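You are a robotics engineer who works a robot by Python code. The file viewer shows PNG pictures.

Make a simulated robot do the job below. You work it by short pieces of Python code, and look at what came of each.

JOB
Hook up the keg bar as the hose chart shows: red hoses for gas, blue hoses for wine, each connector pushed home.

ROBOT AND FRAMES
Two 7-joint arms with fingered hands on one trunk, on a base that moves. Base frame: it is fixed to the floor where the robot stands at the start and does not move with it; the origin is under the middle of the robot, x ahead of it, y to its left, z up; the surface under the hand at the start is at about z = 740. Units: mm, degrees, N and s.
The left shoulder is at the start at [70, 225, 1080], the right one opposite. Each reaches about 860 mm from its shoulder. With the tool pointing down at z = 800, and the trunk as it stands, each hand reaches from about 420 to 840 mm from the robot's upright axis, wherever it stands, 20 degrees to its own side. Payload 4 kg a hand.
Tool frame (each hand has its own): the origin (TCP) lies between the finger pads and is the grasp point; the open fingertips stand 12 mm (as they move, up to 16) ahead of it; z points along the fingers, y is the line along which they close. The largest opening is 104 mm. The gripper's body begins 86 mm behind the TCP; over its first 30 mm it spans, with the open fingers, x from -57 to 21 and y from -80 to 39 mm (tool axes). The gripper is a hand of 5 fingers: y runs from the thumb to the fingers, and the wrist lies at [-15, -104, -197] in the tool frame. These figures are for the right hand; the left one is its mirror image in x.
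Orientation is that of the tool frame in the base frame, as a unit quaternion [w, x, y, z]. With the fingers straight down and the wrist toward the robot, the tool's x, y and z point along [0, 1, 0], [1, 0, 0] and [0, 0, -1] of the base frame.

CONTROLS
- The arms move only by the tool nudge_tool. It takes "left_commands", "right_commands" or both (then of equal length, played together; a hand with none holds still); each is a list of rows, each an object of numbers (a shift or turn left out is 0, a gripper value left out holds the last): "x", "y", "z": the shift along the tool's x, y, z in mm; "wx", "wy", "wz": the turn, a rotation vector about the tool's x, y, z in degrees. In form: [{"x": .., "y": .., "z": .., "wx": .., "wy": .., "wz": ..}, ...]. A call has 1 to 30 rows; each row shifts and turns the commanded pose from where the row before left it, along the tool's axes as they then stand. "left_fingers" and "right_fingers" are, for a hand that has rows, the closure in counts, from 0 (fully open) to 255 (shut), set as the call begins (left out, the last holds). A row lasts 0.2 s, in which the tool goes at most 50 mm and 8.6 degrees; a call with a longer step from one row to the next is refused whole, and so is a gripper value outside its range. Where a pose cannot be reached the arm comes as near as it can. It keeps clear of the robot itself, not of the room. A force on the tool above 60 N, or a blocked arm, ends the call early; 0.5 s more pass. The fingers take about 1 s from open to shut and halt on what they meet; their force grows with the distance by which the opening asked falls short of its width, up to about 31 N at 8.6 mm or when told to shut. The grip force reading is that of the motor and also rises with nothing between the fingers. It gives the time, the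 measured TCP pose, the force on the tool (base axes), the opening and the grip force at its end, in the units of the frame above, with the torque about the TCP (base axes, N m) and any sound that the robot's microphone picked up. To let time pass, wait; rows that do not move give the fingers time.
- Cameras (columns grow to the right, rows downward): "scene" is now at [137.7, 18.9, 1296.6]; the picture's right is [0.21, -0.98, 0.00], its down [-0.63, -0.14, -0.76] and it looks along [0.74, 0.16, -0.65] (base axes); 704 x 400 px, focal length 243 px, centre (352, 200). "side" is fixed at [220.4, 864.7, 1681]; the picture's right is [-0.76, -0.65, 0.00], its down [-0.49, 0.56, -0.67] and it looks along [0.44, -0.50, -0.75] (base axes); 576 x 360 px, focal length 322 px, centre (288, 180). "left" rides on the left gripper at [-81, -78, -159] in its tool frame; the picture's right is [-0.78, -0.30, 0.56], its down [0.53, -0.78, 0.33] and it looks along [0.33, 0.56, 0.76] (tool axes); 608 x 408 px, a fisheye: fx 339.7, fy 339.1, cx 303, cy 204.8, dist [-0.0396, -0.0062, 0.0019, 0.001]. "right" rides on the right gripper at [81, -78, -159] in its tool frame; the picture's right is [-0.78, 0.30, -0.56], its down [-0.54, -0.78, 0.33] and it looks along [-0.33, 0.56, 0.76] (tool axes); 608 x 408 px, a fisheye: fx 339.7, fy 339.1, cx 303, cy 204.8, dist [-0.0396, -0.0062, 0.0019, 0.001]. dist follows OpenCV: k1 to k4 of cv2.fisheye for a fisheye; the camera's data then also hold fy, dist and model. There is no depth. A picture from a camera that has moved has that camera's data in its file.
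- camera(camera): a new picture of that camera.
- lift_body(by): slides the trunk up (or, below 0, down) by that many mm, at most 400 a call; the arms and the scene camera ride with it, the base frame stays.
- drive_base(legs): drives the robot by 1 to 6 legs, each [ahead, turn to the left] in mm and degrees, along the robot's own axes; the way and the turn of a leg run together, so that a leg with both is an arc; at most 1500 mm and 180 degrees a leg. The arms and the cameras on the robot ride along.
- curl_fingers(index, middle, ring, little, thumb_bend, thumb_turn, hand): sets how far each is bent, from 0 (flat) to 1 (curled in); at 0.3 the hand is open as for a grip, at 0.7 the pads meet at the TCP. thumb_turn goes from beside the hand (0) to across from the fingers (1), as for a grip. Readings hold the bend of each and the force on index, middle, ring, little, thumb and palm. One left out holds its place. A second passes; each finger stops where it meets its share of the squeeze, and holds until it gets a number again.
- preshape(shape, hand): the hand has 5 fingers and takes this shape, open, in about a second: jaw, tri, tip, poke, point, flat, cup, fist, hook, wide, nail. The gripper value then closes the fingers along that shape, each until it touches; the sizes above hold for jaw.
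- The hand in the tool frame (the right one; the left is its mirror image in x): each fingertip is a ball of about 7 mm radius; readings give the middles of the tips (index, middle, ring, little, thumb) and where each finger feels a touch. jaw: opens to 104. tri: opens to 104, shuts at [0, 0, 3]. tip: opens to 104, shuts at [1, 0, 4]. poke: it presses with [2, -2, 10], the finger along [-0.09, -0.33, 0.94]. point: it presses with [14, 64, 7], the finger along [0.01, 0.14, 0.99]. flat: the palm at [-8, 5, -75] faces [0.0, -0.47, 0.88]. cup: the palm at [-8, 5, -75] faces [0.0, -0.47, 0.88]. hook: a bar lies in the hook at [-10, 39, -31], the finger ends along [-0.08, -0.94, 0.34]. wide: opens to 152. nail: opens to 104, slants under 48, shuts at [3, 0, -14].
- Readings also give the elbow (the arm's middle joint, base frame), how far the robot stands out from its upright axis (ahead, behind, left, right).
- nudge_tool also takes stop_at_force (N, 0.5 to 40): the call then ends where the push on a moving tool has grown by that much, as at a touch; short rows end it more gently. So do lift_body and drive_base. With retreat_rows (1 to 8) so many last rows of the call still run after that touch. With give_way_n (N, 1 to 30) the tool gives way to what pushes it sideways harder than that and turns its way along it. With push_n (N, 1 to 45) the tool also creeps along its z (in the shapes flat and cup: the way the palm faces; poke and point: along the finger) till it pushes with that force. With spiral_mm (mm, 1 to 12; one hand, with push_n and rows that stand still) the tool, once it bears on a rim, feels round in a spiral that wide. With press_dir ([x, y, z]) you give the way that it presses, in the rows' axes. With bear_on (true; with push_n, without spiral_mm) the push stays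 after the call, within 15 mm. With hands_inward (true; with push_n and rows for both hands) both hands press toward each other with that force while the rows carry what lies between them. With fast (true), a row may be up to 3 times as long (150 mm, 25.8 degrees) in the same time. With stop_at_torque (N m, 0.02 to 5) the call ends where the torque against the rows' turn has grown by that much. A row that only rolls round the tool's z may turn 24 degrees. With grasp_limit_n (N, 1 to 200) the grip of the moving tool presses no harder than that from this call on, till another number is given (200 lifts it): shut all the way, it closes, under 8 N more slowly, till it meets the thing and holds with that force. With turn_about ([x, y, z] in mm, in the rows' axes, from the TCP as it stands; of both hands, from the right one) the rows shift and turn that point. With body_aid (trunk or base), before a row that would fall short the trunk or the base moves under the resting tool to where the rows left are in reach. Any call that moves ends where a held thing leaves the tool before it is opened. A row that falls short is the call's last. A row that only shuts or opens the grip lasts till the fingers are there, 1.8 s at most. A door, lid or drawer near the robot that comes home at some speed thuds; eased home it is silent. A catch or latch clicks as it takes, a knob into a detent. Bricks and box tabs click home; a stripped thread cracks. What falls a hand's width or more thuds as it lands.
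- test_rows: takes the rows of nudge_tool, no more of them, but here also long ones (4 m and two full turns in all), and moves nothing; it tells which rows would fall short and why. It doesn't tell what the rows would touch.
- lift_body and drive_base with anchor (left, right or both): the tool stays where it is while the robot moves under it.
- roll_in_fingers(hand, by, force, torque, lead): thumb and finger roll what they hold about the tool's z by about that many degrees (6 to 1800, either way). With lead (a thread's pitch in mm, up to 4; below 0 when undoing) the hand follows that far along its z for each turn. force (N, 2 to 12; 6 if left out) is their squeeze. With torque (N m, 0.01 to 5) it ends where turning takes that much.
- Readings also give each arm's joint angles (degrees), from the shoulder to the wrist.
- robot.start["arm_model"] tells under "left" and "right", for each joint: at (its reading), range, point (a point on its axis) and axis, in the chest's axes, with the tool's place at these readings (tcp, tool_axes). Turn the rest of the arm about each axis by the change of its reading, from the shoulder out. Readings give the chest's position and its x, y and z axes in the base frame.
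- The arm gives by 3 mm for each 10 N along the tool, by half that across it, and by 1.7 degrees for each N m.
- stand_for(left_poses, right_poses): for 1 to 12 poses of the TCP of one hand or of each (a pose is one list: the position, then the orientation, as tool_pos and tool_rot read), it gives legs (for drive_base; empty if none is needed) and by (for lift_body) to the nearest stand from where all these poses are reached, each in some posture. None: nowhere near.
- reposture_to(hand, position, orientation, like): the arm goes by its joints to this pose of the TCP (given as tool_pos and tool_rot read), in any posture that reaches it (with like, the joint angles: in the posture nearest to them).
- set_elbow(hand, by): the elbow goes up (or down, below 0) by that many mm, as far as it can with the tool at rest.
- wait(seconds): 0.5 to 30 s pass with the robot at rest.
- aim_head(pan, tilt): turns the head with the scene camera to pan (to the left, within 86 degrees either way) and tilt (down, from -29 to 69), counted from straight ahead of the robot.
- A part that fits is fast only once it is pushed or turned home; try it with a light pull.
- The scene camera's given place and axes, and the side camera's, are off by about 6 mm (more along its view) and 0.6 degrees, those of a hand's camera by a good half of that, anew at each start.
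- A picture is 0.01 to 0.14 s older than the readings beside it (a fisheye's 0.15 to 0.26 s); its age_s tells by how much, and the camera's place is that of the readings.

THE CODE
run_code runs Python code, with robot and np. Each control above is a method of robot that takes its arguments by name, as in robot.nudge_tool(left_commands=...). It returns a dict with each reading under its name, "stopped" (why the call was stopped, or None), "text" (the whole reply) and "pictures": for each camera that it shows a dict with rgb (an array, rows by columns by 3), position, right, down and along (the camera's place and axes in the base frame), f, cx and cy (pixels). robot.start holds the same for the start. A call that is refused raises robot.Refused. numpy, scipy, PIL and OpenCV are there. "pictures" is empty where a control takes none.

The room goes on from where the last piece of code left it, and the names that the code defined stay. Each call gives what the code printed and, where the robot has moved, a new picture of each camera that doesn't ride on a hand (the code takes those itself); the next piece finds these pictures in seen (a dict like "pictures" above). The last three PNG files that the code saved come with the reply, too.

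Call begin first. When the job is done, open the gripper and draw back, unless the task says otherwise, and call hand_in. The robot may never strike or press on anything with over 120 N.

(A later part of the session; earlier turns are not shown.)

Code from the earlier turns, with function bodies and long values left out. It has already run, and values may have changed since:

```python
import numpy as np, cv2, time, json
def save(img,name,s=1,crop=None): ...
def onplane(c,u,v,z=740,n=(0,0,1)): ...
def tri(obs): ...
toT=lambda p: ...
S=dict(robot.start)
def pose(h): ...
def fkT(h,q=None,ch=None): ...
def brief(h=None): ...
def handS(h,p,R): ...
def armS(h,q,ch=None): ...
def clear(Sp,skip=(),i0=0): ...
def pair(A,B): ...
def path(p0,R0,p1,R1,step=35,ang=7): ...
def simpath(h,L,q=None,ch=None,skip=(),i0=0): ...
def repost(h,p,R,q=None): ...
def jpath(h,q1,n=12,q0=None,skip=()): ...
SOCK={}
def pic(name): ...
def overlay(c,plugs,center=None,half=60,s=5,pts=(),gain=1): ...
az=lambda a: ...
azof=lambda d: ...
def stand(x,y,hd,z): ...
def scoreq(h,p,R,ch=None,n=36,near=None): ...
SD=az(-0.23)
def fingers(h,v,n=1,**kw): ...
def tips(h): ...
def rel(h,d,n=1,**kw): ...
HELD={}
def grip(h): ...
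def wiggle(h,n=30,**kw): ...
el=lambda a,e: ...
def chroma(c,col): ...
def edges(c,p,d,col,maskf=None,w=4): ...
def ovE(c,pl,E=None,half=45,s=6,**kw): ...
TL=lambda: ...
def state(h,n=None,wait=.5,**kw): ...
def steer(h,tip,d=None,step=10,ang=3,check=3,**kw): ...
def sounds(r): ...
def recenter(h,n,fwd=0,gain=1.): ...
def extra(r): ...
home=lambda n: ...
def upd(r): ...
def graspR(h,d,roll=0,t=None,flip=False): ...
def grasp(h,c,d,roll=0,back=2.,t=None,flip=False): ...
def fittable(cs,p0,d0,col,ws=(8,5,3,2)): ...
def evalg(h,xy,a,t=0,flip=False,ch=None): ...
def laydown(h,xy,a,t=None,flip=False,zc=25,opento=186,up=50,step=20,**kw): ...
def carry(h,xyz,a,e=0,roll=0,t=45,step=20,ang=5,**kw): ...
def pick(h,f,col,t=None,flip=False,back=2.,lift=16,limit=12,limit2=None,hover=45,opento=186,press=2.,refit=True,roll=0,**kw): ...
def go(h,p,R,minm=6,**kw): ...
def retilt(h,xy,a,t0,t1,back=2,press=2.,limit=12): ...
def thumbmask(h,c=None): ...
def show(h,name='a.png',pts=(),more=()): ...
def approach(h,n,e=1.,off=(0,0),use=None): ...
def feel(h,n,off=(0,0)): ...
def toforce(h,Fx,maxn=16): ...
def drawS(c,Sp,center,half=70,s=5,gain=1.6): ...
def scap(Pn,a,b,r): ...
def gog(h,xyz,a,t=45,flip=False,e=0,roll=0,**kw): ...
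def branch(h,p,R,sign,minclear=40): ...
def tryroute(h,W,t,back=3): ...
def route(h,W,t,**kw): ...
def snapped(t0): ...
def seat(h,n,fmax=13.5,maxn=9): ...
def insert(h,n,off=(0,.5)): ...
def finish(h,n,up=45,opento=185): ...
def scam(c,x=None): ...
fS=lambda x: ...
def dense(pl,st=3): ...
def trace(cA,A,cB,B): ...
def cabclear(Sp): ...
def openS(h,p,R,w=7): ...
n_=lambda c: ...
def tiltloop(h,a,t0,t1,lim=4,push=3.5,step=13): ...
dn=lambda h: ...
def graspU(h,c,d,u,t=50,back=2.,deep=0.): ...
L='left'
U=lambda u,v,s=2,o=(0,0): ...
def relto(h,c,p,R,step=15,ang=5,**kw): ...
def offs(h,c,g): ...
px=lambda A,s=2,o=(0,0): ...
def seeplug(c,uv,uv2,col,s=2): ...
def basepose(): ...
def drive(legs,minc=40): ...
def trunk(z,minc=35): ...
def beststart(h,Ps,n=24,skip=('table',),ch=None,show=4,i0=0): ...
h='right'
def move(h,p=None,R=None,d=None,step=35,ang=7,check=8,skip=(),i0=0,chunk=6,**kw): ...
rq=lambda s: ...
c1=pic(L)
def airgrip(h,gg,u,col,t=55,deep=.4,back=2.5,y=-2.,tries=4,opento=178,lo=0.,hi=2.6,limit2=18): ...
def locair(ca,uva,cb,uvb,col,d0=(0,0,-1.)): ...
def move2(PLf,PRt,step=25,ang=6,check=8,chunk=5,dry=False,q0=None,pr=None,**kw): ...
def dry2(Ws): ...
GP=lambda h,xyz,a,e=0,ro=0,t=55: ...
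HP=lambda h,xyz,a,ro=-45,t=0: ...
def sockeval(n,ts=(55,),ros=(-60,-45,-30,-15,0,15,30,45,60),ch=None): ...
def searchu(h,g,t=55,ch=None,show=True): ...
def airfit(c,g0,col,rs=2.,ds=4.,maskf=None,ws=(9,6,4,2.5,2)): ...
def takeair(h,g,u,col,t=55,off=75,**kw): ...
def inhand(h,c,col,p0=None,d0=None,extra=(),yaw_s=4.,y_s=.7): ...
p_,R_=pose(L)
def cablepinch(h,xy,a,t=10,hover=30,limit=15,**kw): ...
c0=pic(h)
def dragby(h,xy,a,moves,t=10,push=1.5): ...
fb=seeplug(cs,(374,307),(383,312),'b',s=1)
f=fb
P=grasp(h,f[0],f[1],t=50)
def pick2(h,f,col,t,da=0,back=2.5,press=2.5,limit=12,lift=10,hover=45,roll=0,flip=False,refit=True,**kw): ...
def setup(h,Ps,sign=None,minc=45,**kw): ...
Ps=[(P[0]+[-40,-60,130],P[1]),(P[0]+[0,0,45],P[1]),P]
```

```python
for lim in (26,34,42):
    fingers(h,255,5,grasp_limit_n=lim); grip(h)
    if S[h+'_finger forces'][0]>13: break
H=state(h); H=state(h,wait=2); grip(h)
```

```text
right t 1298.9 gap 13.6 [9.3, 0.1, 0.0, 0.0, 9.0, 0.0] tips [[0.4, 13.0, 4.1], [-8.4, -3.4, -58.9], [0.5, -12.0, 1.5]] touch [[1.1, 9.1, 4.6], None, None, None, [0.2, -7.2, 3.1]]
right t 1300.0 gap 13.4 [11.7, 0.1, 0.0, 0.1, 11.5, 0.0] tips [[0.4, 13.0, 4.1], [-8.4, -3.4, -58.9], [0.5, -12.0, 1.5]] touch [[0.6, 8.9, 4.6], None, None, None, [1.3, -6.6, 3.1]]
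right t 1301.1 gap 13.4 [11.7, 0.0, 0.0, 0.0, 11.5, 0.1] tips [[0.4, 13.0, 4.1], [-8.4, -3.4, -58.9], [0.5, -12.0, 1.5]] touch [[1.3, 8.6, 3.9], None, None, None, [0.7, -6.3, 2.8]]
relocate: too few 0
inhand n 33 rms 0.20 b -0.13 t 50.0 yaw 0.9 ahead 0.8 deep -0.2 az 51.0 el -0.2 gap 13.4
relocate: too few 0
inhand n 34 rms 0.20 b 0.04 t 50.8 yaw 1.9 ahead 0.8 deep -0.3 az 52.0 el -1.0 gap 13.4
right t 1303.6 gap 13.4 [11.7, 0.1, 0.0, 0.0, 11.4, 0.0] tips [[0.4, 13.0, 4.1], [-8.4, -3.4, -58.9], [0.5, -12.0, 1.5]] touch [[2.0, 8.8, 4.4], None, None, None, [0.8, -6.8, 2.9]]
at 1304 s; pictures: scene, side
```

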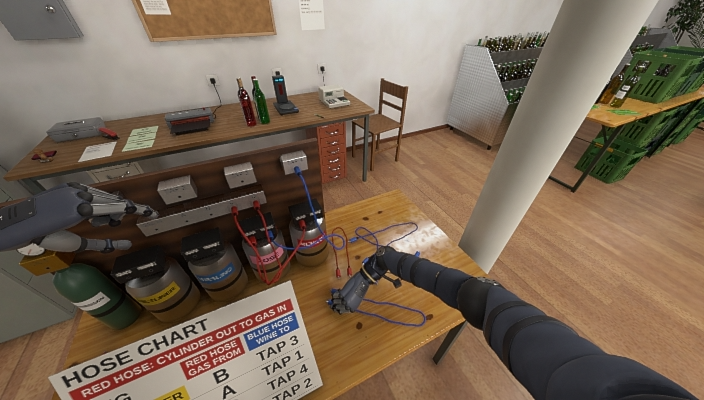

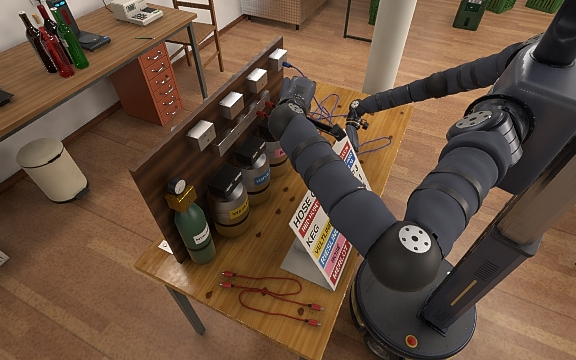

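```python
W=[((630,-230,850),50,15,0),((620,-280,1100),45,40,0),((620,-280,1370),45,45,0)]; tryroute(h,W,50)
move(L,*HP(L,(690,60,1230),10,-35,15),step=45,ang=8)
route(h,W[:2],50,step=30,ang=6); H=state(h,wait=.5)
```

```text
((630, -230, 850), 50, 15, 0) True (38.8, 'table', 2) self 133 pair 466 mg 40 [ 42.  37. -65.  63. -47.  75.  -3.]
((620, -280, 1100), 45, 40, 0) True (103.9, 'table', 18) self 176 pair 414 mg 41 [ 40.  55. -47.  90. -25.  73.  -1.]
((620, -280, 1370), 45, 45, 0) True (244.5, 'chart', 2) self 222 pair 394 mg 43 [ 67.  57. -40.  95. -20.  69.  28.]
at [ 627. -234.  851.] gap 9.3 ff 11.0 q [42, 36, -65, 64, -47, 75, -3] (178.8, 'table', 20)
at [ 617. -283. 1099.] gap 11.6 ff 11.0 q [40, 55, -46, 89, -26, 74, 0] (260.4, 'pillar', 20)
relocate: too few 1
inhand n 33 rms 0.26 b -0.31 t 48.6 yaw 0.6 ahead 0.2 deep -0.8 az 45.8 el 41.2 gap 11.6
at 1310 s; pictures: scene, side
```

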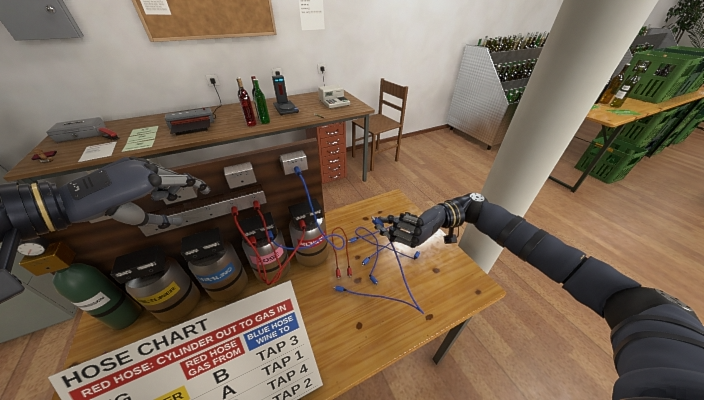

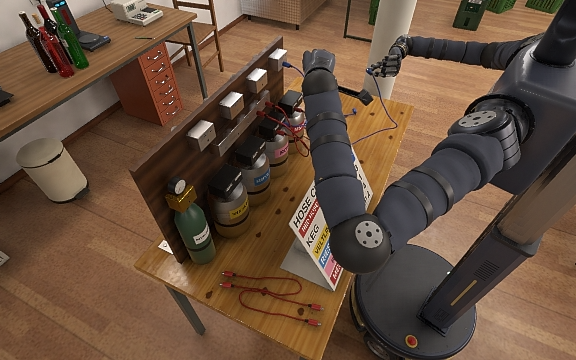

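```python
route(h,W[2:],50,step=35,ang=6); trunk(1435); H=state(h,wait=0)
PLk=graspU(L,(590,-220,980),(0,0,-1),az(70)); print(simpath(L,path(*pose(L),*PLk)))
fingers(L,170,1); move(L,*PLk,step=45,ang=8); upd(robot.wait(seconds=.7)); cl=pic(L); cs=scam(pic('scene')); brief(); save(cl,'a.png',2); save(cs,'b.png',3,crop=(280,60,520,380))
```

```text
off [-0.8  4.2  1.1] 0.3
at [ 616. -279. 1369.] gap 11.9 ff 11.4 q [67, 56, -40, 95, -20, 69, 29] (259.5, 'pillar', 20)
chest 1437.0 None
relocate: too few 0
inhand n 33 rms 0.21 b 0.28 t 46.6 yaw -0.5 ahead 1.5 deep -1.5 az 44.0 el 48.3 gap 11.9
{'ok': True, 'clear': (56.7, 'chart', 13), 'self': 60, 'pair': 297, 'margin': 12, 'q': array([ 17.6,  14.9, -54.7,  93.9,  12.3, -40.7,  67.7])}
left p [ 587.5 -218.5  983.6] F [-0.3  0.1  0.2] gap 34.1 ff [0.0, 0.0, 0.1, 0.0, 0.1, 0.0] q [17, 14, -53, 94, 12, -41, 66] el [ 418.  234. 1131.]
right p [ 615.7 -278.9 1532.1] F [ 0.4 -0.  -0.8] gap 11.6 ff [10.5, 0.1, 0.1, 0.1, 10.7, 0.1] q [67, 56, -40, 95, -20, 69, 29] el [ 282. -544. 1375.]
at 1321 s; pictures: scene, side, a.png, b.png
```

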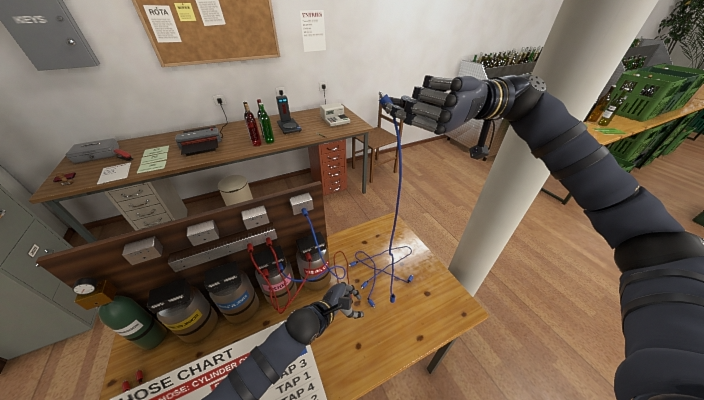

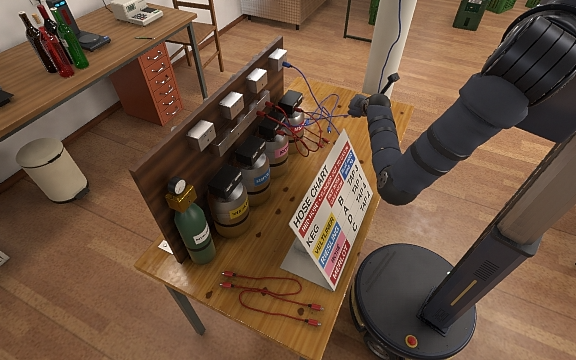

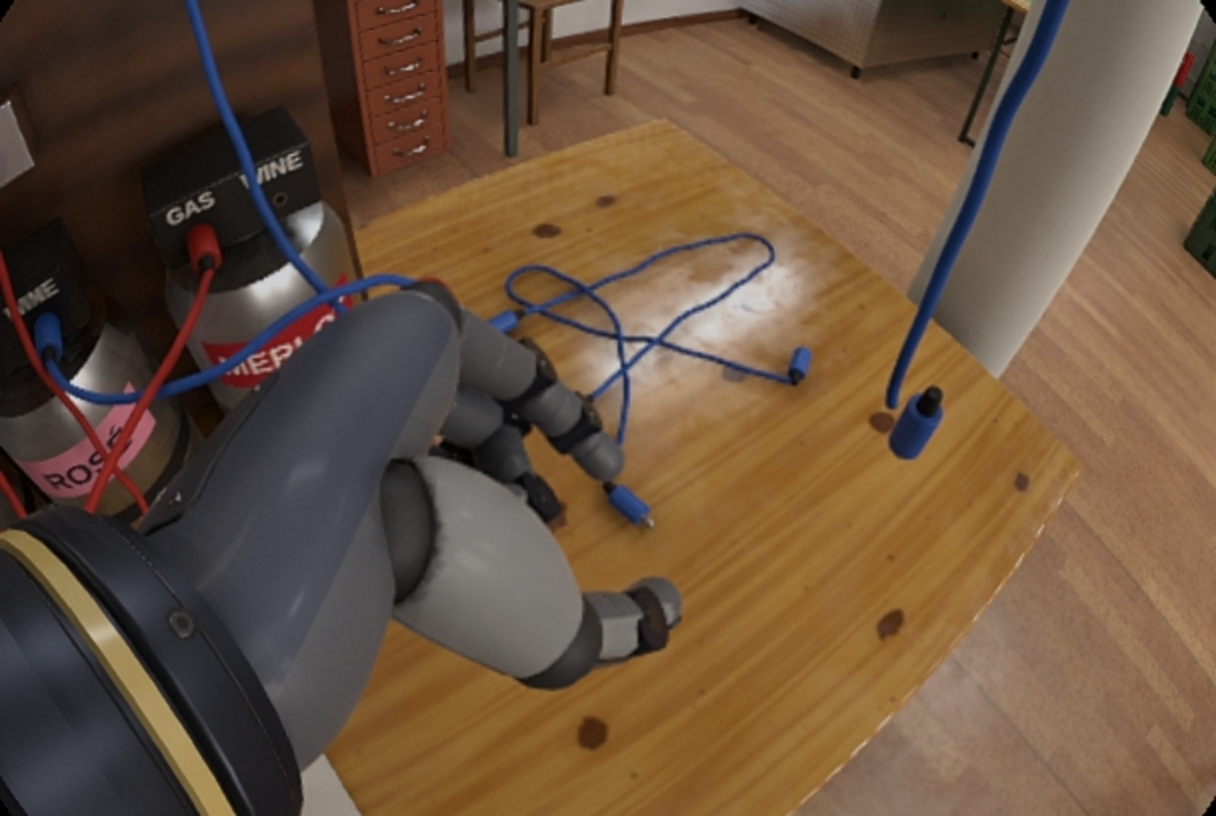

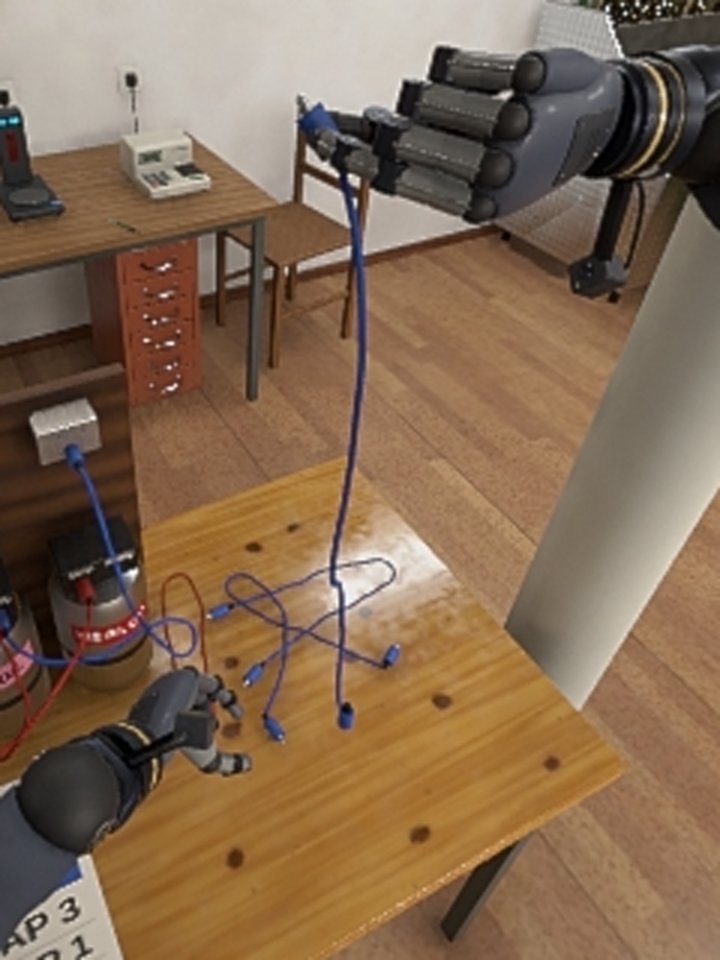

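```python
H=HELD[h]; nn=az(azof(H['dw'])+90); d0=H['p']@nn
for uv in ((345,180),(356,240),(361,300),(362,360),(356,450),(345,716)): print(onplane(cs,*U(*uv,3,(280,60)),z=d0,n=nn).round())
print(tri([(cl,*U(915,425)),(cs,*U(345,716,3,(280,60)))]))
cpt=onplane(cs,*U(361,310,3,(280,60)),z=d0,n=nn); AR=armS(h,S['right_joint angles'])
for ua in (50,70,90,110):
  for t in (10,25,40):
    p,R=graspU(L,cpt,(0,0,-1),az(ua),t=t,back=0); p=cpt+12*R[:,2]; s=simpath(L,path(*pose(L),p+az(ua)*70,R)+path(p+az(ua)*70,R,p,R)); print(ua,t,round(pair(openS(L,p,R,14),AR)),s['ok'],s['margin'],s['pair'],s['self'],s['q'].round())
```

```text
[ 609. -285. 1509.]
[ 602. -292. 1475.]
[ 596. -298. 1437.]
[ 592. -302. 1395.]
[ 588. -306. 1318.]
[ 565. -328.  966.]
(array([ 553.2, -316. ,  997. ]), [0.2, 0.2])
50 10 63 True 29 63 66 [ 54.   6. -42. 100.  69. -51.  70.]
50 25 50 True 27 50 65 [ 61.   4. -41.  99.  64. -65.  69.]
50 40 30 True 23 30 64 [ 67.   0. -42.  97.  60. -77.  66.]
70 10 62 True 20 62 62 [ 44.  -3. -38. 112.  31. -62.  90.]
70 25 50 True 19 50 61 [ 53.  -4. -39. 110.  32. -77.  87.]
70 40 31 True 15 31 60 [ 61.  -8. -40. 106.  33. -91.  82.]
90 10 60 True 6 59 10 [ 33. -17. -40. 117.  -4. -72.  95.]
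90 25 44 True 5 44 29 [ 45. -18. -41. 114.   0. -90.  92.]
90 40 25 True 3 25 36 [  54.  -20.  -40.  108.    4. -104.   87.]
110 10 54 True 1 54 -67 [ 34. -22. -51. 114. -33. -82. 111.]
110 25 40 True 1 40 -33 [  48.  -22.  -51.  110.  -21. -101.  107.]
110 40 22 False 1 22 -11 [  60.  -22.  -50.  103.   -8. -114.  106.]
at 1321 s; pictures: none, as the robot has not moved
```

```python
ua=50; p,R=graspU(L,cpt,(0,0,-1),az(ua),t=25,back=0); p=cpt+12*R[:,2]; fingers(L,130,1)
move(L,p+az(ua)*60,R,step=48,ang=8); upd(robot.wait(seconds=.5)); cl=pic(L); cs=scam(pic('scene')); H=state(h,wait=0); grip(h)
save(overlay(cl,[],center=cpt,half=130,s=3,pts=[cpt,cpt+[0,0,30],cpt-[0,0,30]]),'a.png'); save(overlay(cs,[],center=cpt,half=60,s=6,pts=[cpt]),'b.png')
```

```text
off [5.7 2.6 3.9] 0.4
relocate: too few 0
inhand n 34 rms 0.22 b 0.32 t 43.6 yaw -1.1 ahead 1.2 deep -2.3 az 43.2 el 51.4 gap 12.3
right t 1328.6 gap 12.3 [11.4, 0.0, 0.0, 0.0, 11.4, 0.1] tips [[1.6, 10.3, 3.1], [-8.4, -2.2, -59.0], [-0.3, -12.3, 1.8]] touch [[2.8, 7.2, 4.2], None, None, None, [0.7, -7.2, 3.9]]
at 1329 s; pictures: scene, side, a.png, b.png
```

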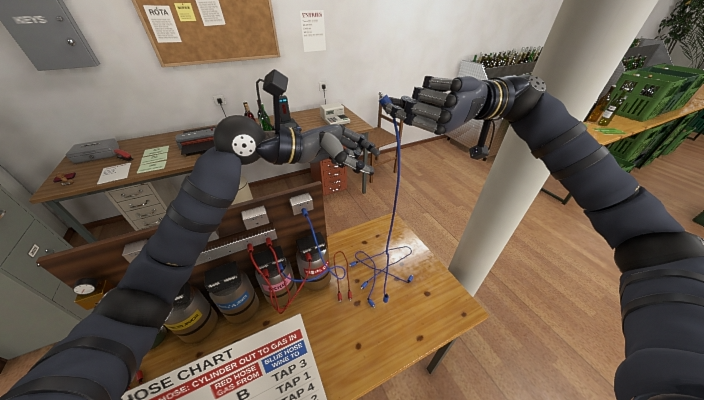

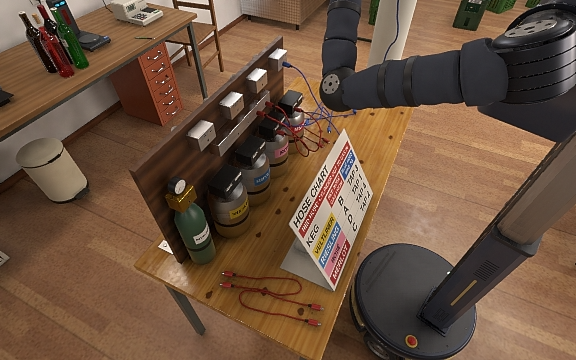

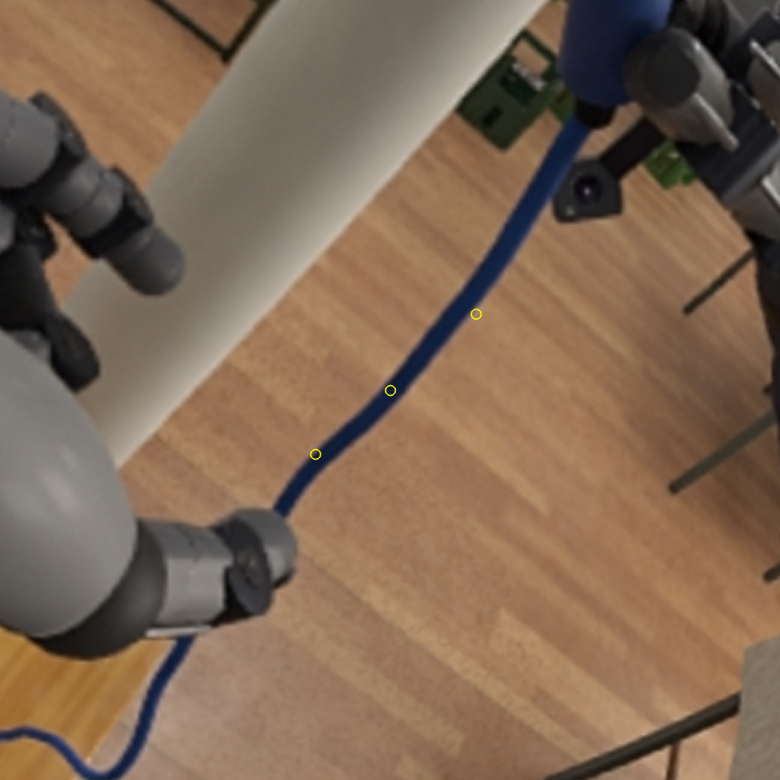

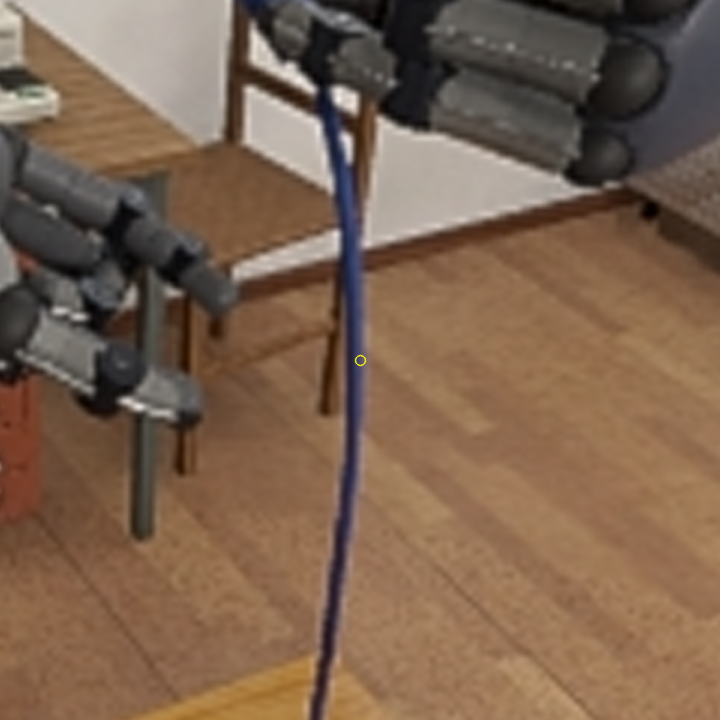

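```python
cpt2=cpt+[-1,0,-22]; p=cpt2+13*R[:,2]; move(L,p,R,step=25); fingers(L,255,7,grasp_limit_n=15); grip(L); cl=pic(L); grip(h); save(cl['rgb'][100:380,170:470],'a.png',2)
pR,RR=pose(h)
Ws=[((p+[0,0,15],graspR(L,az(50),-15,t=-35)),(pR+[-45,-50,-30],RR)),((p+[0,0,25],graspR(L,az(50),-35,t=0)),(pR+[20,-150,-30],RR))]; dry2(Ws)
```

```text
left t 1336.4 gap 0.0 [0.1, 0.0, 0.0, 0.1, 0.0, 0.1] tips [[-2.0, 2.2, 3.9], [7.7, -3.2, -58.4], [1.9, -5.8, 2.1]] touch [[-3.7, 8.8, 11.6], None, None, None, [-4.0, -10.3, 12.2]]
right t 1336.4 gap 12.7 [11.6, 0.1, 0.0, 0.0, 11.6, 0.1] tips [[1.6, 10.3, 3.1], [-8.4, -2.2, -59.0], [-0.2, -10.5, 1.9]] touch [[1.8, 7.3, 3.6], None, None, None, [1.5, -6.8, 3.5]]
True (225.5, 'pillar', 17, 'right') pair 37 {'left': 31, 'right': 40} {'left': [79, 8, -59, 104, 52, -68, 72], 'right': [57, 67, -35, 97, -13, 75, 22]} dist 88
True (106.3, 'pillar', 17, 'right') pair 32 {'left': 22, 'right': 17} {'left': [94, -1, -76, 109, 27, -90, 78], 'right': [71, 53, -40, 62, -21, 98, 22]} dist 151
at 1336 s; pictures: scene, side, a.png
```

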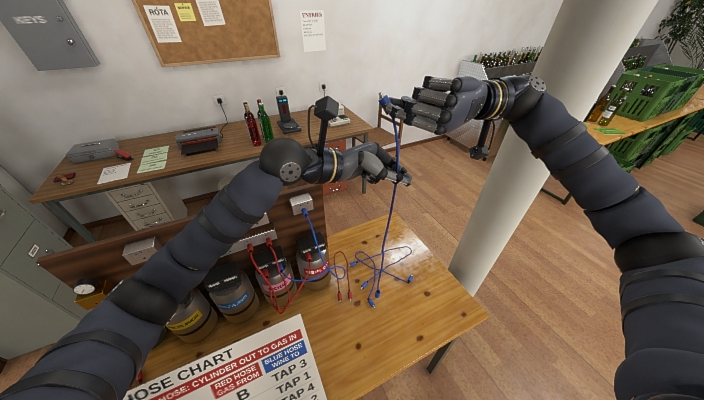

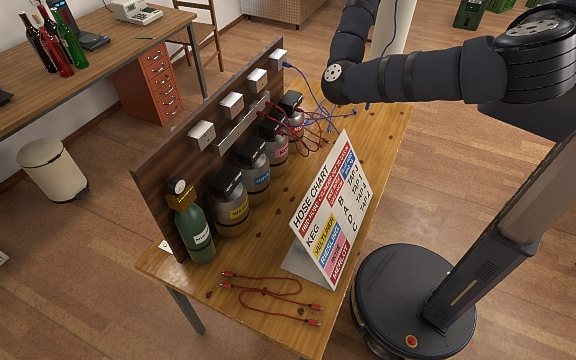

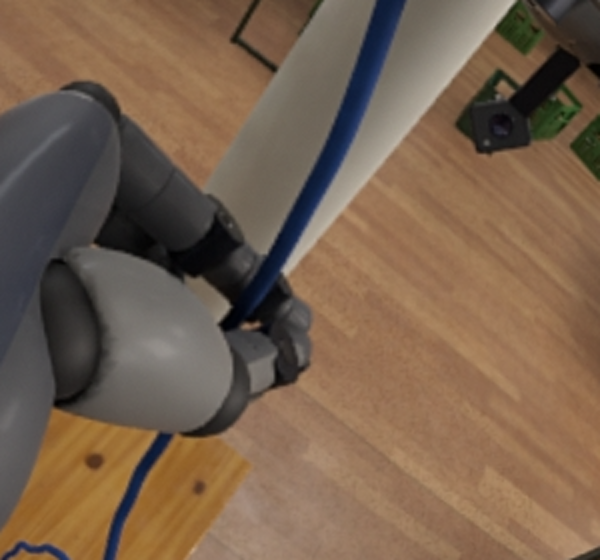

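```python
Ws=[((p+[0,0,5],graspR(L,az(50),-15,t=-30)),GP(h,p+[-25,-55,105],20,35,0,45)),((p+[0,0,10],graspR(L,az(50),-35,t=0)),GP(h,p+[-30,-95,40],-20,10,0,45))]; dry2(Ws)
for w in Ws: move2(*w,step=15,ang=6)
c0=pic(L); fingers(h,140,4); HELD.pop(h,None); p_,R_=pose(h); move(h,p_-R_[:,2]*50+[0,-20,0],step=25); upd(robot.wait(seconds=1)); c1=pic(L); save(np.hstack([c0['rgb'],c1['rgb']]),'a.png',1.3)
```

```text
True (249.4, 'chart', 25, 'left') pair 55 {'left': 30, 'right': 33} {'left': [81, 7, -62, 104, 50, -71, 72], 'right': [62, 86, -39, 111, -22, 55, 41]} dist 118
True (306.0, 'pillar', 17, 'right') pair 41 {'left': 22, 'right': 16} {'left': [92, -1, -78, 109, 25, -90, 79], 'right': [62, 89, -33, 128, -77, 51, 118]} dist 104
Traceback (most recent call last):
  File "code208", line 2, in <module>
    for w in Ws: move2(*w,step=15,ang=6)
                 ~~~~~^^^^^^^^^^^^^^^^^^
  File "code180", line 20, in move2
    if r['stopped']: raise Exception('STOP '+r['stopped'])
                     ^^^^^^^^^^^^^^^^^^^^^^^^^^^^^^^^^^^^^
Exception: STOP stopped in row 3 (right hand): the held thing left the tool; the commanded pose is now the measured one
at 1342 s; pictures: scene, side
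```

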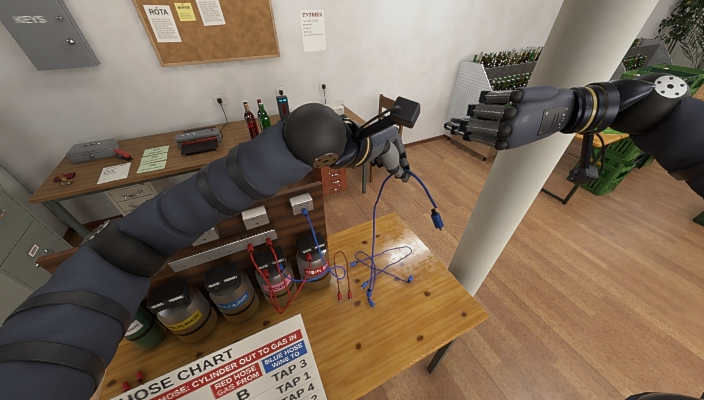

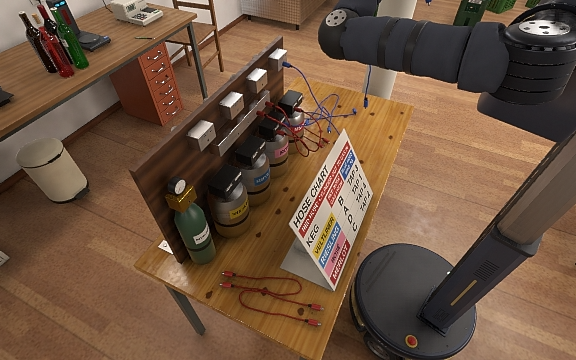

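```python
HELD.pop(h,None); fingers(h,170,1); brief()
move(h,d=(20,-90,0)); move(L,p+[10,20,40],graspR(L,az(45),-40,t=0),step=15,ang=5)
PR=graspU(h,(630,-370,990),(0,0,-1),az(-70)); Pm=GP(h,(640,-470,1250),-20,-20,0,45)
for a_,b_ in ((pose(h),Pm),(Pm,PR)): print(simpath(h,path(*a_,*b_)) if a_ is not Pm else rq(scoreq(h,*PR)))
go(h,*Pm); go(h,*PR); upd(robot.wait(seconds=2)); cr=pic(h); cs=scam(pic('scene')); save(cr,'a.png',2); save(cs,'b.png',4,crop=(300,130,500,350))
```

```text
left p [ 588.5 -308.2 1407.8] F [ 0.4  0.4 -0.2] gap 0.0 ff [0.0, 0.0, 0.1, 0.0, 0.0, 0.0] q [81, 8, -62, 104, 50, -71, 73] el [ 619.  136. 1393.]
right p [ 557.7 -364.2 1506.9] F [ 1.  -0.3 -0.5] gap 31.8 ff [0.0, 0.0, 0.0, 0.1, 0.0, 0.0] q [62, 85, -38, 111, -22, 55, 42] el [ 134. -562. 1434.]
{'ok': True, 'clear': (210.5, 'pillar', 17), 'self': 245, 'pair': 122, 'margin': 45, 'q': array([ 66.7,  67.3, -59.1,  92.6, -72.9,  63.7, 104.2])}
(45, [35, 36, -36, 55, 102, -69, -36])
at [ 637. -468. 1256.] q [66, 67, -58, 93, -73, 64, 105] el [ 232. -555. 1392.] ((210.7, 'pillar', 17), (232.7, 'pillar', 20))
at [ 633. -371.  993.] q [47, 43, -67, 54, -51, 58, 137] el [ 307. -488. 1268.] ((195.4, 'pillar', 17), (219.7, 'pillar', 20))
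at 1360 s; pictures: scene, side, a.png, b.png
```

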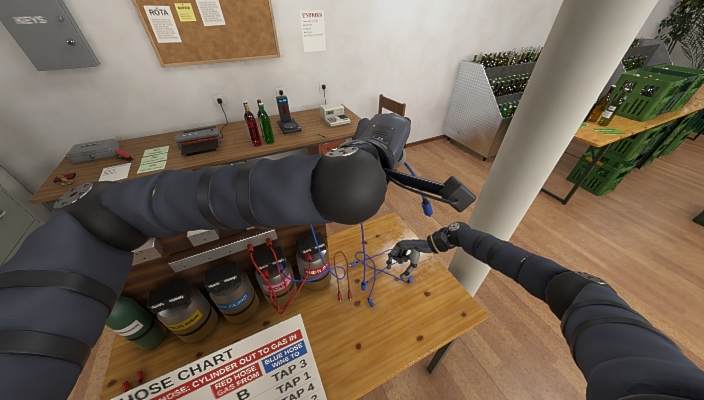

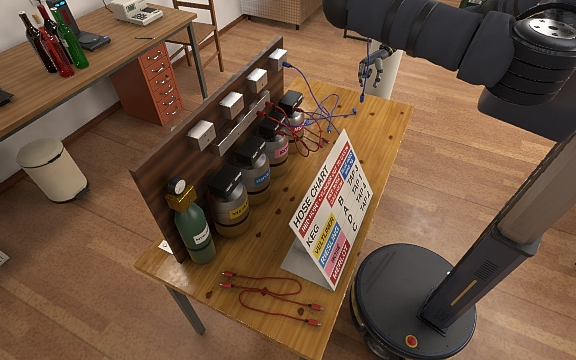

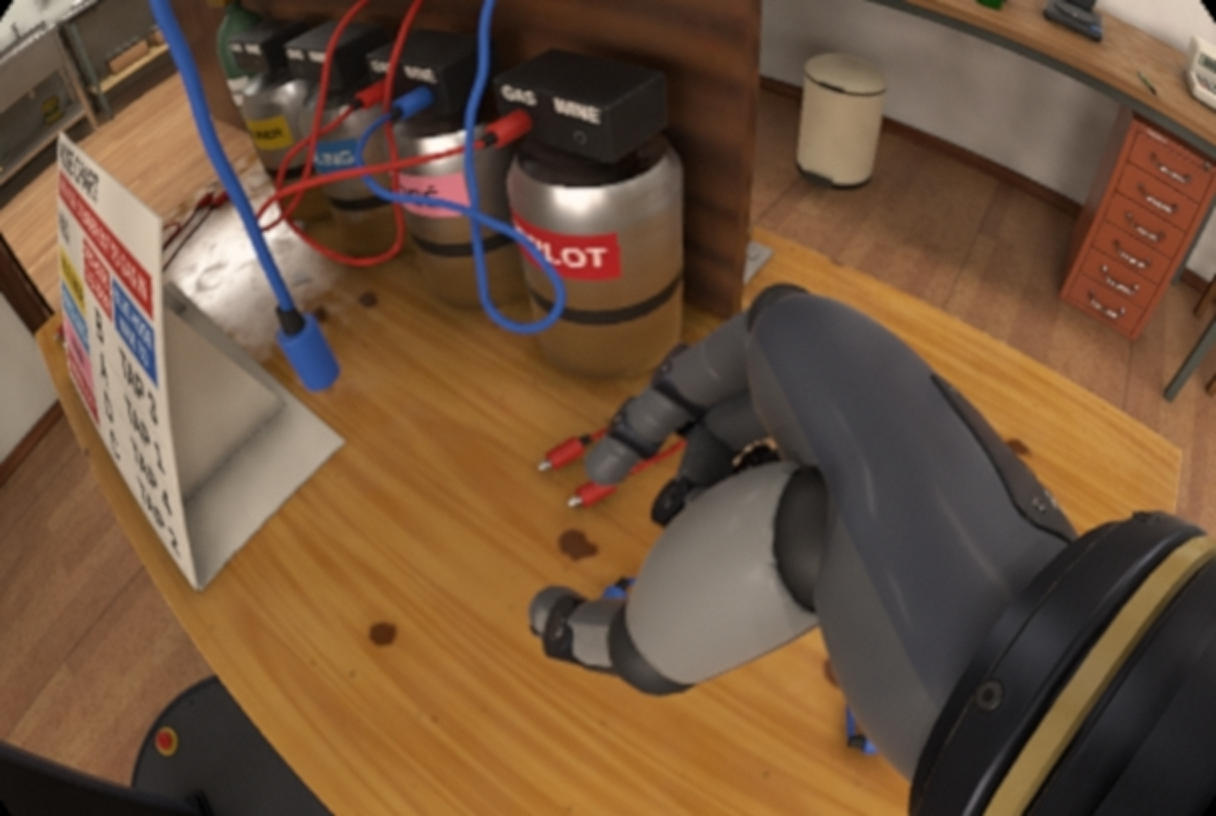

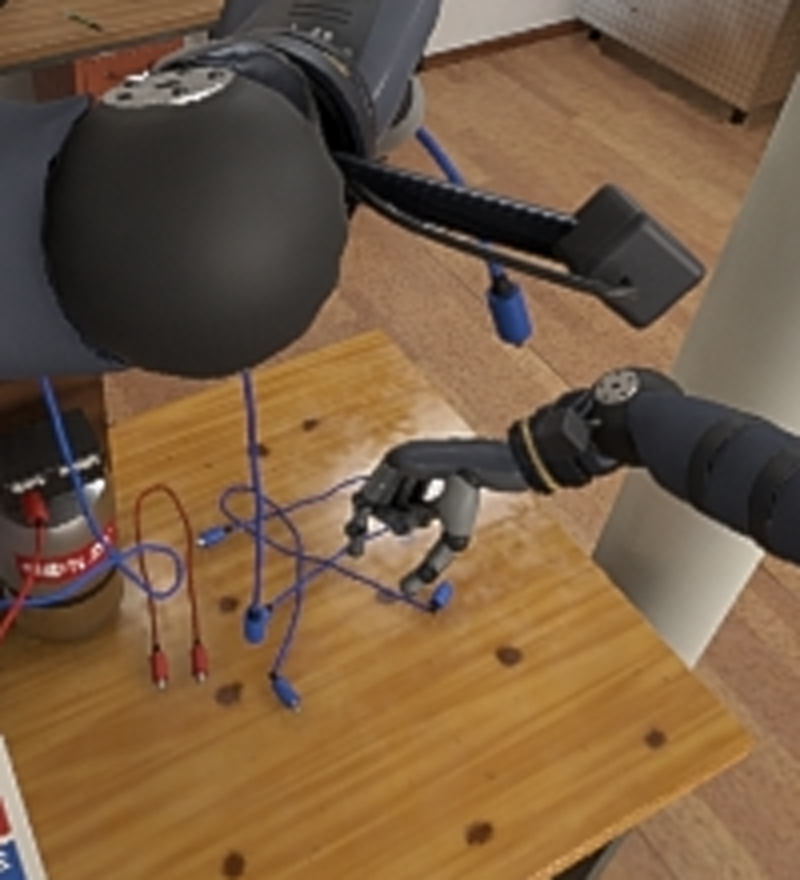

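```python
upd(robot.wait(seconds=3)); cr=pic(h); cs=scam(pic('scene'))
g=locair(cr,U(308,352),cs,U(255,627,4,(300,130)),'b')
q=None; pr=pose(h)
for P in [graspU(h,g[0],g[1],az(-70)),GP(h,(680,-230,1130),-10,-40,-35),GP(h,(740,-170,1140),-15,0,0),GP(h,(830,-200,1118),-15,0,0)]:
    s=simpath(h,path(*pr,*P),q=q); q=s['q']; pr=P; print(s['ok'],s['margin'],s['pair'],q.round())
print(takeair(h,g,az(-70),'b'))
```

```text
tri [ 622.  -250.2 1007.9] [0.7, 0.7] fit [ 621.8 -249.6 1008.5] [ 0.  0. -1.] 0.1 59
True 17 210 [ 46.  45. -73.  78. -58.  40. 155.]
True 19 133 [ 53.  50. -70. 100. -80.  25. 132.]
True 7 100 [  53.   34.  -74.  106. -157.   36.  155.]
True 11 113 [  63.   28.  -83.   82. -142.   21.  145.]
near [ 621.2 -249.8 1008.3] [-0. -0. -1.] 0.11 63
tri [ 622.  -248.2 1006.5] [0.5, 0.5] shift [ 0.8  1.5 -1.8]
   0.13 59 {'t': 54.0, 'yaw': -0.0, 'ahead': 4.1, 'deep': 1.6, 'y': 0.3}
   0.13 60 {'t': 54.0, 'yaw': 0.2, 'ahead': 2.7, 'deep': 0.8, 'y': -1.8}
relocate: too few 1
inhand n 30 rms 0.15 b 0.10 t 54.3 yaw -1.5 ahead 2.3 deep 1.1 az -133.5 el -86.7 gap 8.1
right t 1372.7 gap 8.1 [12.1, 0.0, 0.0, 0.1, 12.1, 0.0] tips [[0.8, 8.9, 4.1], [-8.5, -2.9, -58.8], [0.4, -15.5, 2.9]] touch [[0.8, 5.2, 4.4], None, None, None, [0.3, -10.3, 2.9]]
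True
at 1373 s; pictures: scene, side, a.png
```

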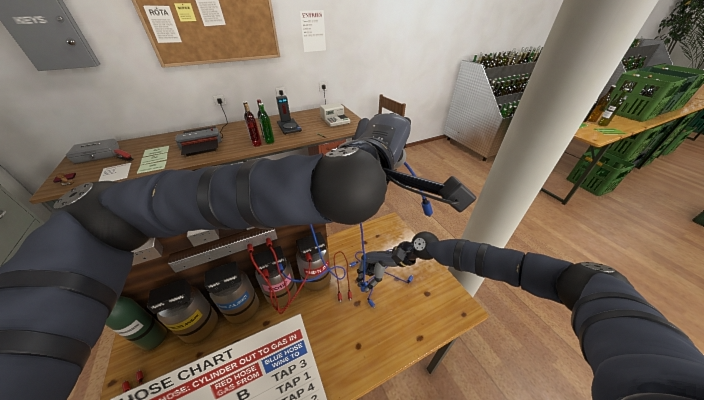

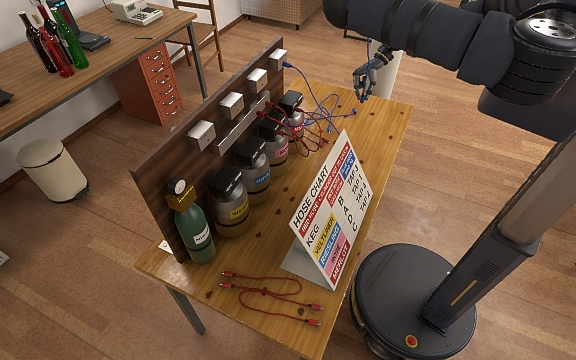

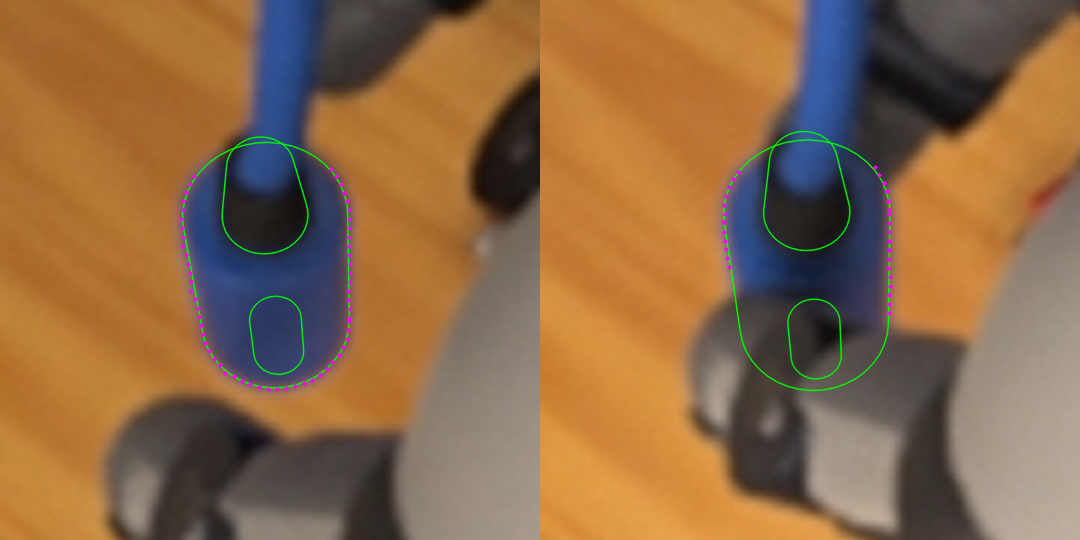

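```python
Ps=[pose(h),GP(h,(680,-230,1130),-10,-40,-35),GP(h,(740,-170,1140),-15,0,0),GP(h,(830,-200,1118),-15,0,0)]
out=beststart(h,Ps,n=36,show=0,skip=())
for o in out:
    if o[1][5]>0 and abs(o[1][6]-150)<90: print(round(o[0]),o[1].round(),o[2]['margin'],o[2]['q'].round(),fkT(h,o[1])[2][3].round())
brief(h)
```

```text
19 [  17.    7.    1.   84. -128.   87.  158.] 13 [  31.    5.  -25.   82. -141.   49.   90.] [ 278. -306. 1131.]
17 [  18.    1.    9.   84. -135.   92.  153.] 12 [  30.    0.  -19.   82. -144.   52.   84.] [ 291. -274. 1129.]
15 [  18.   14.   -7.   84. -121.   81.  162.] 14 [  34.    9.  -31.   82. -139.   46.   95.] [ 269. -338. 1137.]
15 [  85.   38. -135.   84.    8.   19.  114.] 10 [  92.   20. -130.   82.  -28.  -17.   68.] [ 383. -491. 1400.]
3 [ 62.  46. -96.  84. -58.  29. 161.] 2 [  69.   28.  -92.   82. -149.   18.  160.] [ 322. -508. 1320.]
1 [  71.   45. -110.   84.  -41.   23.  151.] 1 [  96.   15. -138.   82.  -37.  -20.   84.] [ 341. -508. 1348.]
1 [  79.   42. -123.   84.  -19.   20.  135.] 1 [  96.   16. -138.   82.  -36.  -20.   84.] [ 362. -502. 1375.]
right p [ 623.8 -249.2 1013.5] F [-0.2 -0.  -0.3] gap 7.0 ff [17.2, 0.0, 0.1, 0.1, 17.3, 0.0] q [52, 46, -81, 84, -71, 35, 167] el [ 305. -503. 1288.]
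at 1373 s; pictures: none, as the robot has not moved
```

```python
def showj(h,q,n=7):
    q0=np.array(S[h+'_joint angles']); print(jpath(h,q,n=16),[(fkT(h,q0+(q-q0)*s)[0].round().astype(int).tolist(),fkT(h,q0+(q-q0)*s)[1][:,2].round(1).tolist()) for s in np.linspace(0,1,n)])
P=GP(h,(680,-210,1140),-10,-35,-30); sc_,q=scoreq(h,*P,near=np.array([55,42,-75,100,50,-25,10])); print(sc_,q); showj(h,q)
assert q[5]<0
repost(h,*P,q); brief(h); drive([[0,15.5]]); H=state(h,wait=0); brief()
Ws=[(HP(L,(680,60,1400),35,-40),GP(h,(740,-60,1150),0,-10,-10)),(HP(L,(680,210,1320),25,-40),GP(h,(830,-19.5,1119),0,1,0))]; dry2(Ws)
```

```text
40.248010009770496 [ 60.   49.8 -79.3 103.8  91.9 -21.4 -42.7]
((130.7, 'plugs', 0), 199, 112) [([623, -249, 1013], [-0.2, 0.5, -0.8]), ([660, -217, 1077], [0.0, 0.6, -0.8]), ([699, -214, 1128], [0.3, 0.6, -0.7]), ([727, -229, 1154], [0.5, 0.5, -0.7]), ([734, -242, 1155], [0.5, 0.3, -0.8]), ([715, -237, 1145], [0.5, 0.2, -0.8]), ([676, -210, 1145], [0.4, 0.2, -0.9])]
right p [ 677.3 -210.4 1143.8] F [0.6 0.3 0.5] gap 6.6 ff [17.1, 0.1, 0.0, 0.0, 17.1, 0.0] q [59, 50, -78, 104, 92, -22, -43] el [ 304. -519. 1324.]
sweep (144.8, 'chart', 1, 'right') to 170 1 0
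base [ 170.5    1.1    0.2 1437.2] None
inhand n 29 rms 0.16 b 0.53 t 56.6 yaw 1.3 ahead 1.9 deep 0.0 az 8.3 el -35.9 gap 6.6
left p [ 659.1 -161.6 1442. ] F [ 0.1  0.4 -0.3] gap 0.0 ff [0.0, 0.1, 0.1, 0.0, 0.0, 0.0] q [92, 6, -75, 115, 23, -84, 75] el [ 568.  242. 1453.]
right p [ 714.7  -66.4 1144.3] F [-0.1 -0.5 -0.3] gap 6.6 ff [17.1, 0.0, 0.0, 0.1, 17.3, 0.0] q [59, 50, -78, 104, 92, -22, -43] el [ 443. -465. 1323.]
True (155.1, 'chart', 10, 'right') pair 115 {'left': 16, 'right': 33} {'left': [90, 60, -81, 124, 73, -22, 23], 'right': [54, 46, -74, 111, 39, -28, -23]} dist 280
True (83.4, 'taps', 2, 'right') pair 189 {'left': 14, 'right': 35} {'left': [62, 76, -64, 108, 150, -37, -70], 'right': [57, 31, -77, 90, 29, -26, -31]} dist 336
at 1385 s; pictures: scene, side
```

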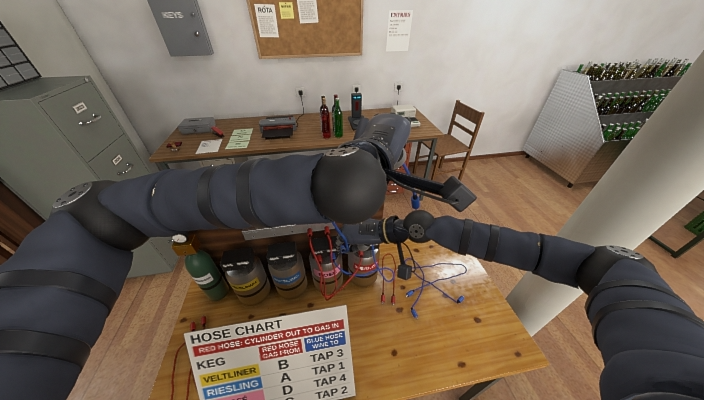

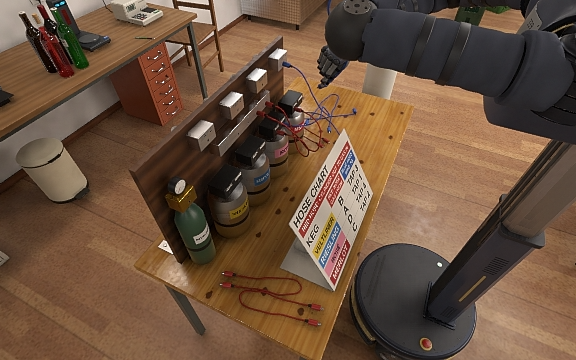

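```python
Ws=[(HP(L,(690,60,1430),40,-40),GP(h,(740,-50,1150),0,-10,-10)),(HP(L,(690,200,1340),35,-35),GP(h,(830,-19.5,1119),0,1,0))]
for w in Ws: move2(*w)
H=state(h,'T3'); steer(h,SOCK['T3']-20*SD,el(-.23,1),step=20); H=state(h,'T3'); save(H['cam'],'b.png',1.5); print(toT(S['left_force']))
ok=insert(h,'T3')
if ok: finish(h,'T3',up=40)
```

```text
L [ 689.   59. 1430.] [85, 57, -69, 124, 66, -33, 31] 0.0 R [ 735.  -49. 1154.] [53, 45, -73, 111, 38, -30, -23] 5.1
L [ 690.  201. 1343.] [68, 76, -64, 115, 123, -30, -37] 0.0 R [ 823.  -21. 1122.] [56, 31, -77, 91, 29, -27, -32] 5.0
inhand n 28 rms 0.26 b 0.33 t 56.1 yaw 3.3 ahead 1.7 deep 0.5 az 3.4 el 0.3 gap 5.0
   tip-sock: along -54.8 left 0.0 up 3.4 reloc [0.4 1.  1.4] F [-0.   0.7  0.2] ff 18.3
inhand n 28 rms 0.18 b 0.24 t 55.3 yaw 1.8 ahead 2.2 deep 0.6 az -1.9 el 1.6 gap 5.0
   tip-sock: along -20.4 left -0.2 up -0.1 reloc [ 0.6 -0.3  1.3] F [-0.2  0.1 -0.2] ff 18.3
[-0.5  0.4  0.1]
inhand n 28 rms 0.22 b 0.26 t 55.2 yaw 1.6 ahead 2.5 deep 0.5 az -0.5 el 1.2 gap 5.0
   tip-sock: along -10.4 left -0.9 up 1.1 reloc [0.8 0.  1.5] F [ 1.6 -0.6  0.3] ff 18.3
inhand n 27 rms 0.24 b 0.39 t 55.6 yaw 1.7 ahead 2.5 deep 0.5 az -0.4 el 0.8 gap 5.0
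   tip-sock: along -4.2 left -0.2 up -0.6 reloc [0.7 0.2 1.7] F [ 0.5  0.1 -0.4] ff 18.3
   clearance at home (19.3, 'taps', 2)
   feel: stopped in row 10 (r [-1.2  2.6 -0.3]
inhand n 28 rms 0.20 b 0.12 t 55.2 yaw 1.6 ahead 2.9 deep 0.6 az -0.4 el 1.2 gap 5.0
   tip-sock: along 2.6 left 1.5 up 0.6 reloc [0.8 0.2 1.1] F [-0.5  1.1 -1. ] ff 19.2
   off 0.1 -0.5 fw 3.5
inhand n 28 rms 0.29 b 0.27 t 55.1 yaw 1.5 ahead 1.5 deep 0.2 az -0.6 el 1.2 gap 5.0
   tip-sock: along 2.2 left 1.4 up 0.3 reloc [ 1.  -0.   1.6] F [-5.5  0.3 -1.2] ff 19.0
   off 0.1 -0.5 fw 3.5
inhand n 30 rms 0.28 b 0.29 t 57.4 yaw 1.4 ahead 0.9 deep 0.2 az -0.6 el -1.1 gap 5.0
   tip-sock: along 3.6 left 1.5 up -0.3 reloc [ 0.8 -0.2  2.2] F [-8.6 -0.   0. ] ff 19.5
   off 0.1 0.4 fw 2.6
inhand n 31 rms 0.20 b 0.14 t 57.8 yaw 1.3 ahead 0.5 deep 0.1 az -0.7 el -1.6 gap 5.1
   tip-sock: along 4.6 left 1.6 up 0.2 reloc [ 1.4 -0.1  2. ] F [-11.7   1.8   0.1] ff 19.9
  >> 1407.0 ['heard: snap']
   off 0.1 0.5 fw 1.5
inhand n 30 rms 0.21 b 0.16 t 57.2 yaw 2.0 ahead 0.4 deep 0.4 az -0.0 el -0.9 gap 5.1
   tip-sock: along 7.4 left 1.3 up -0.1 reloc [ 0.7 -0.3  1. ] F [-8.6  1.1 -0.5] ff 20.3
snapped True
inhand n 27 rms 0.20 b 0.17 t 55.7 yaw 3.1 ahead 2.1 deep 0.7 az 0.9 el 0.8 gap 4.3
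   tip-sock: along 8.1 left 0.9 up 0.6 reloc [-0.1  0.5  0.7] F [2.8 0.3 0.5] ff 18.4
pull test [3.5 0.2 1.3] 8.1
at 1417 s; pictures: scene, side, b.png, a.png
```

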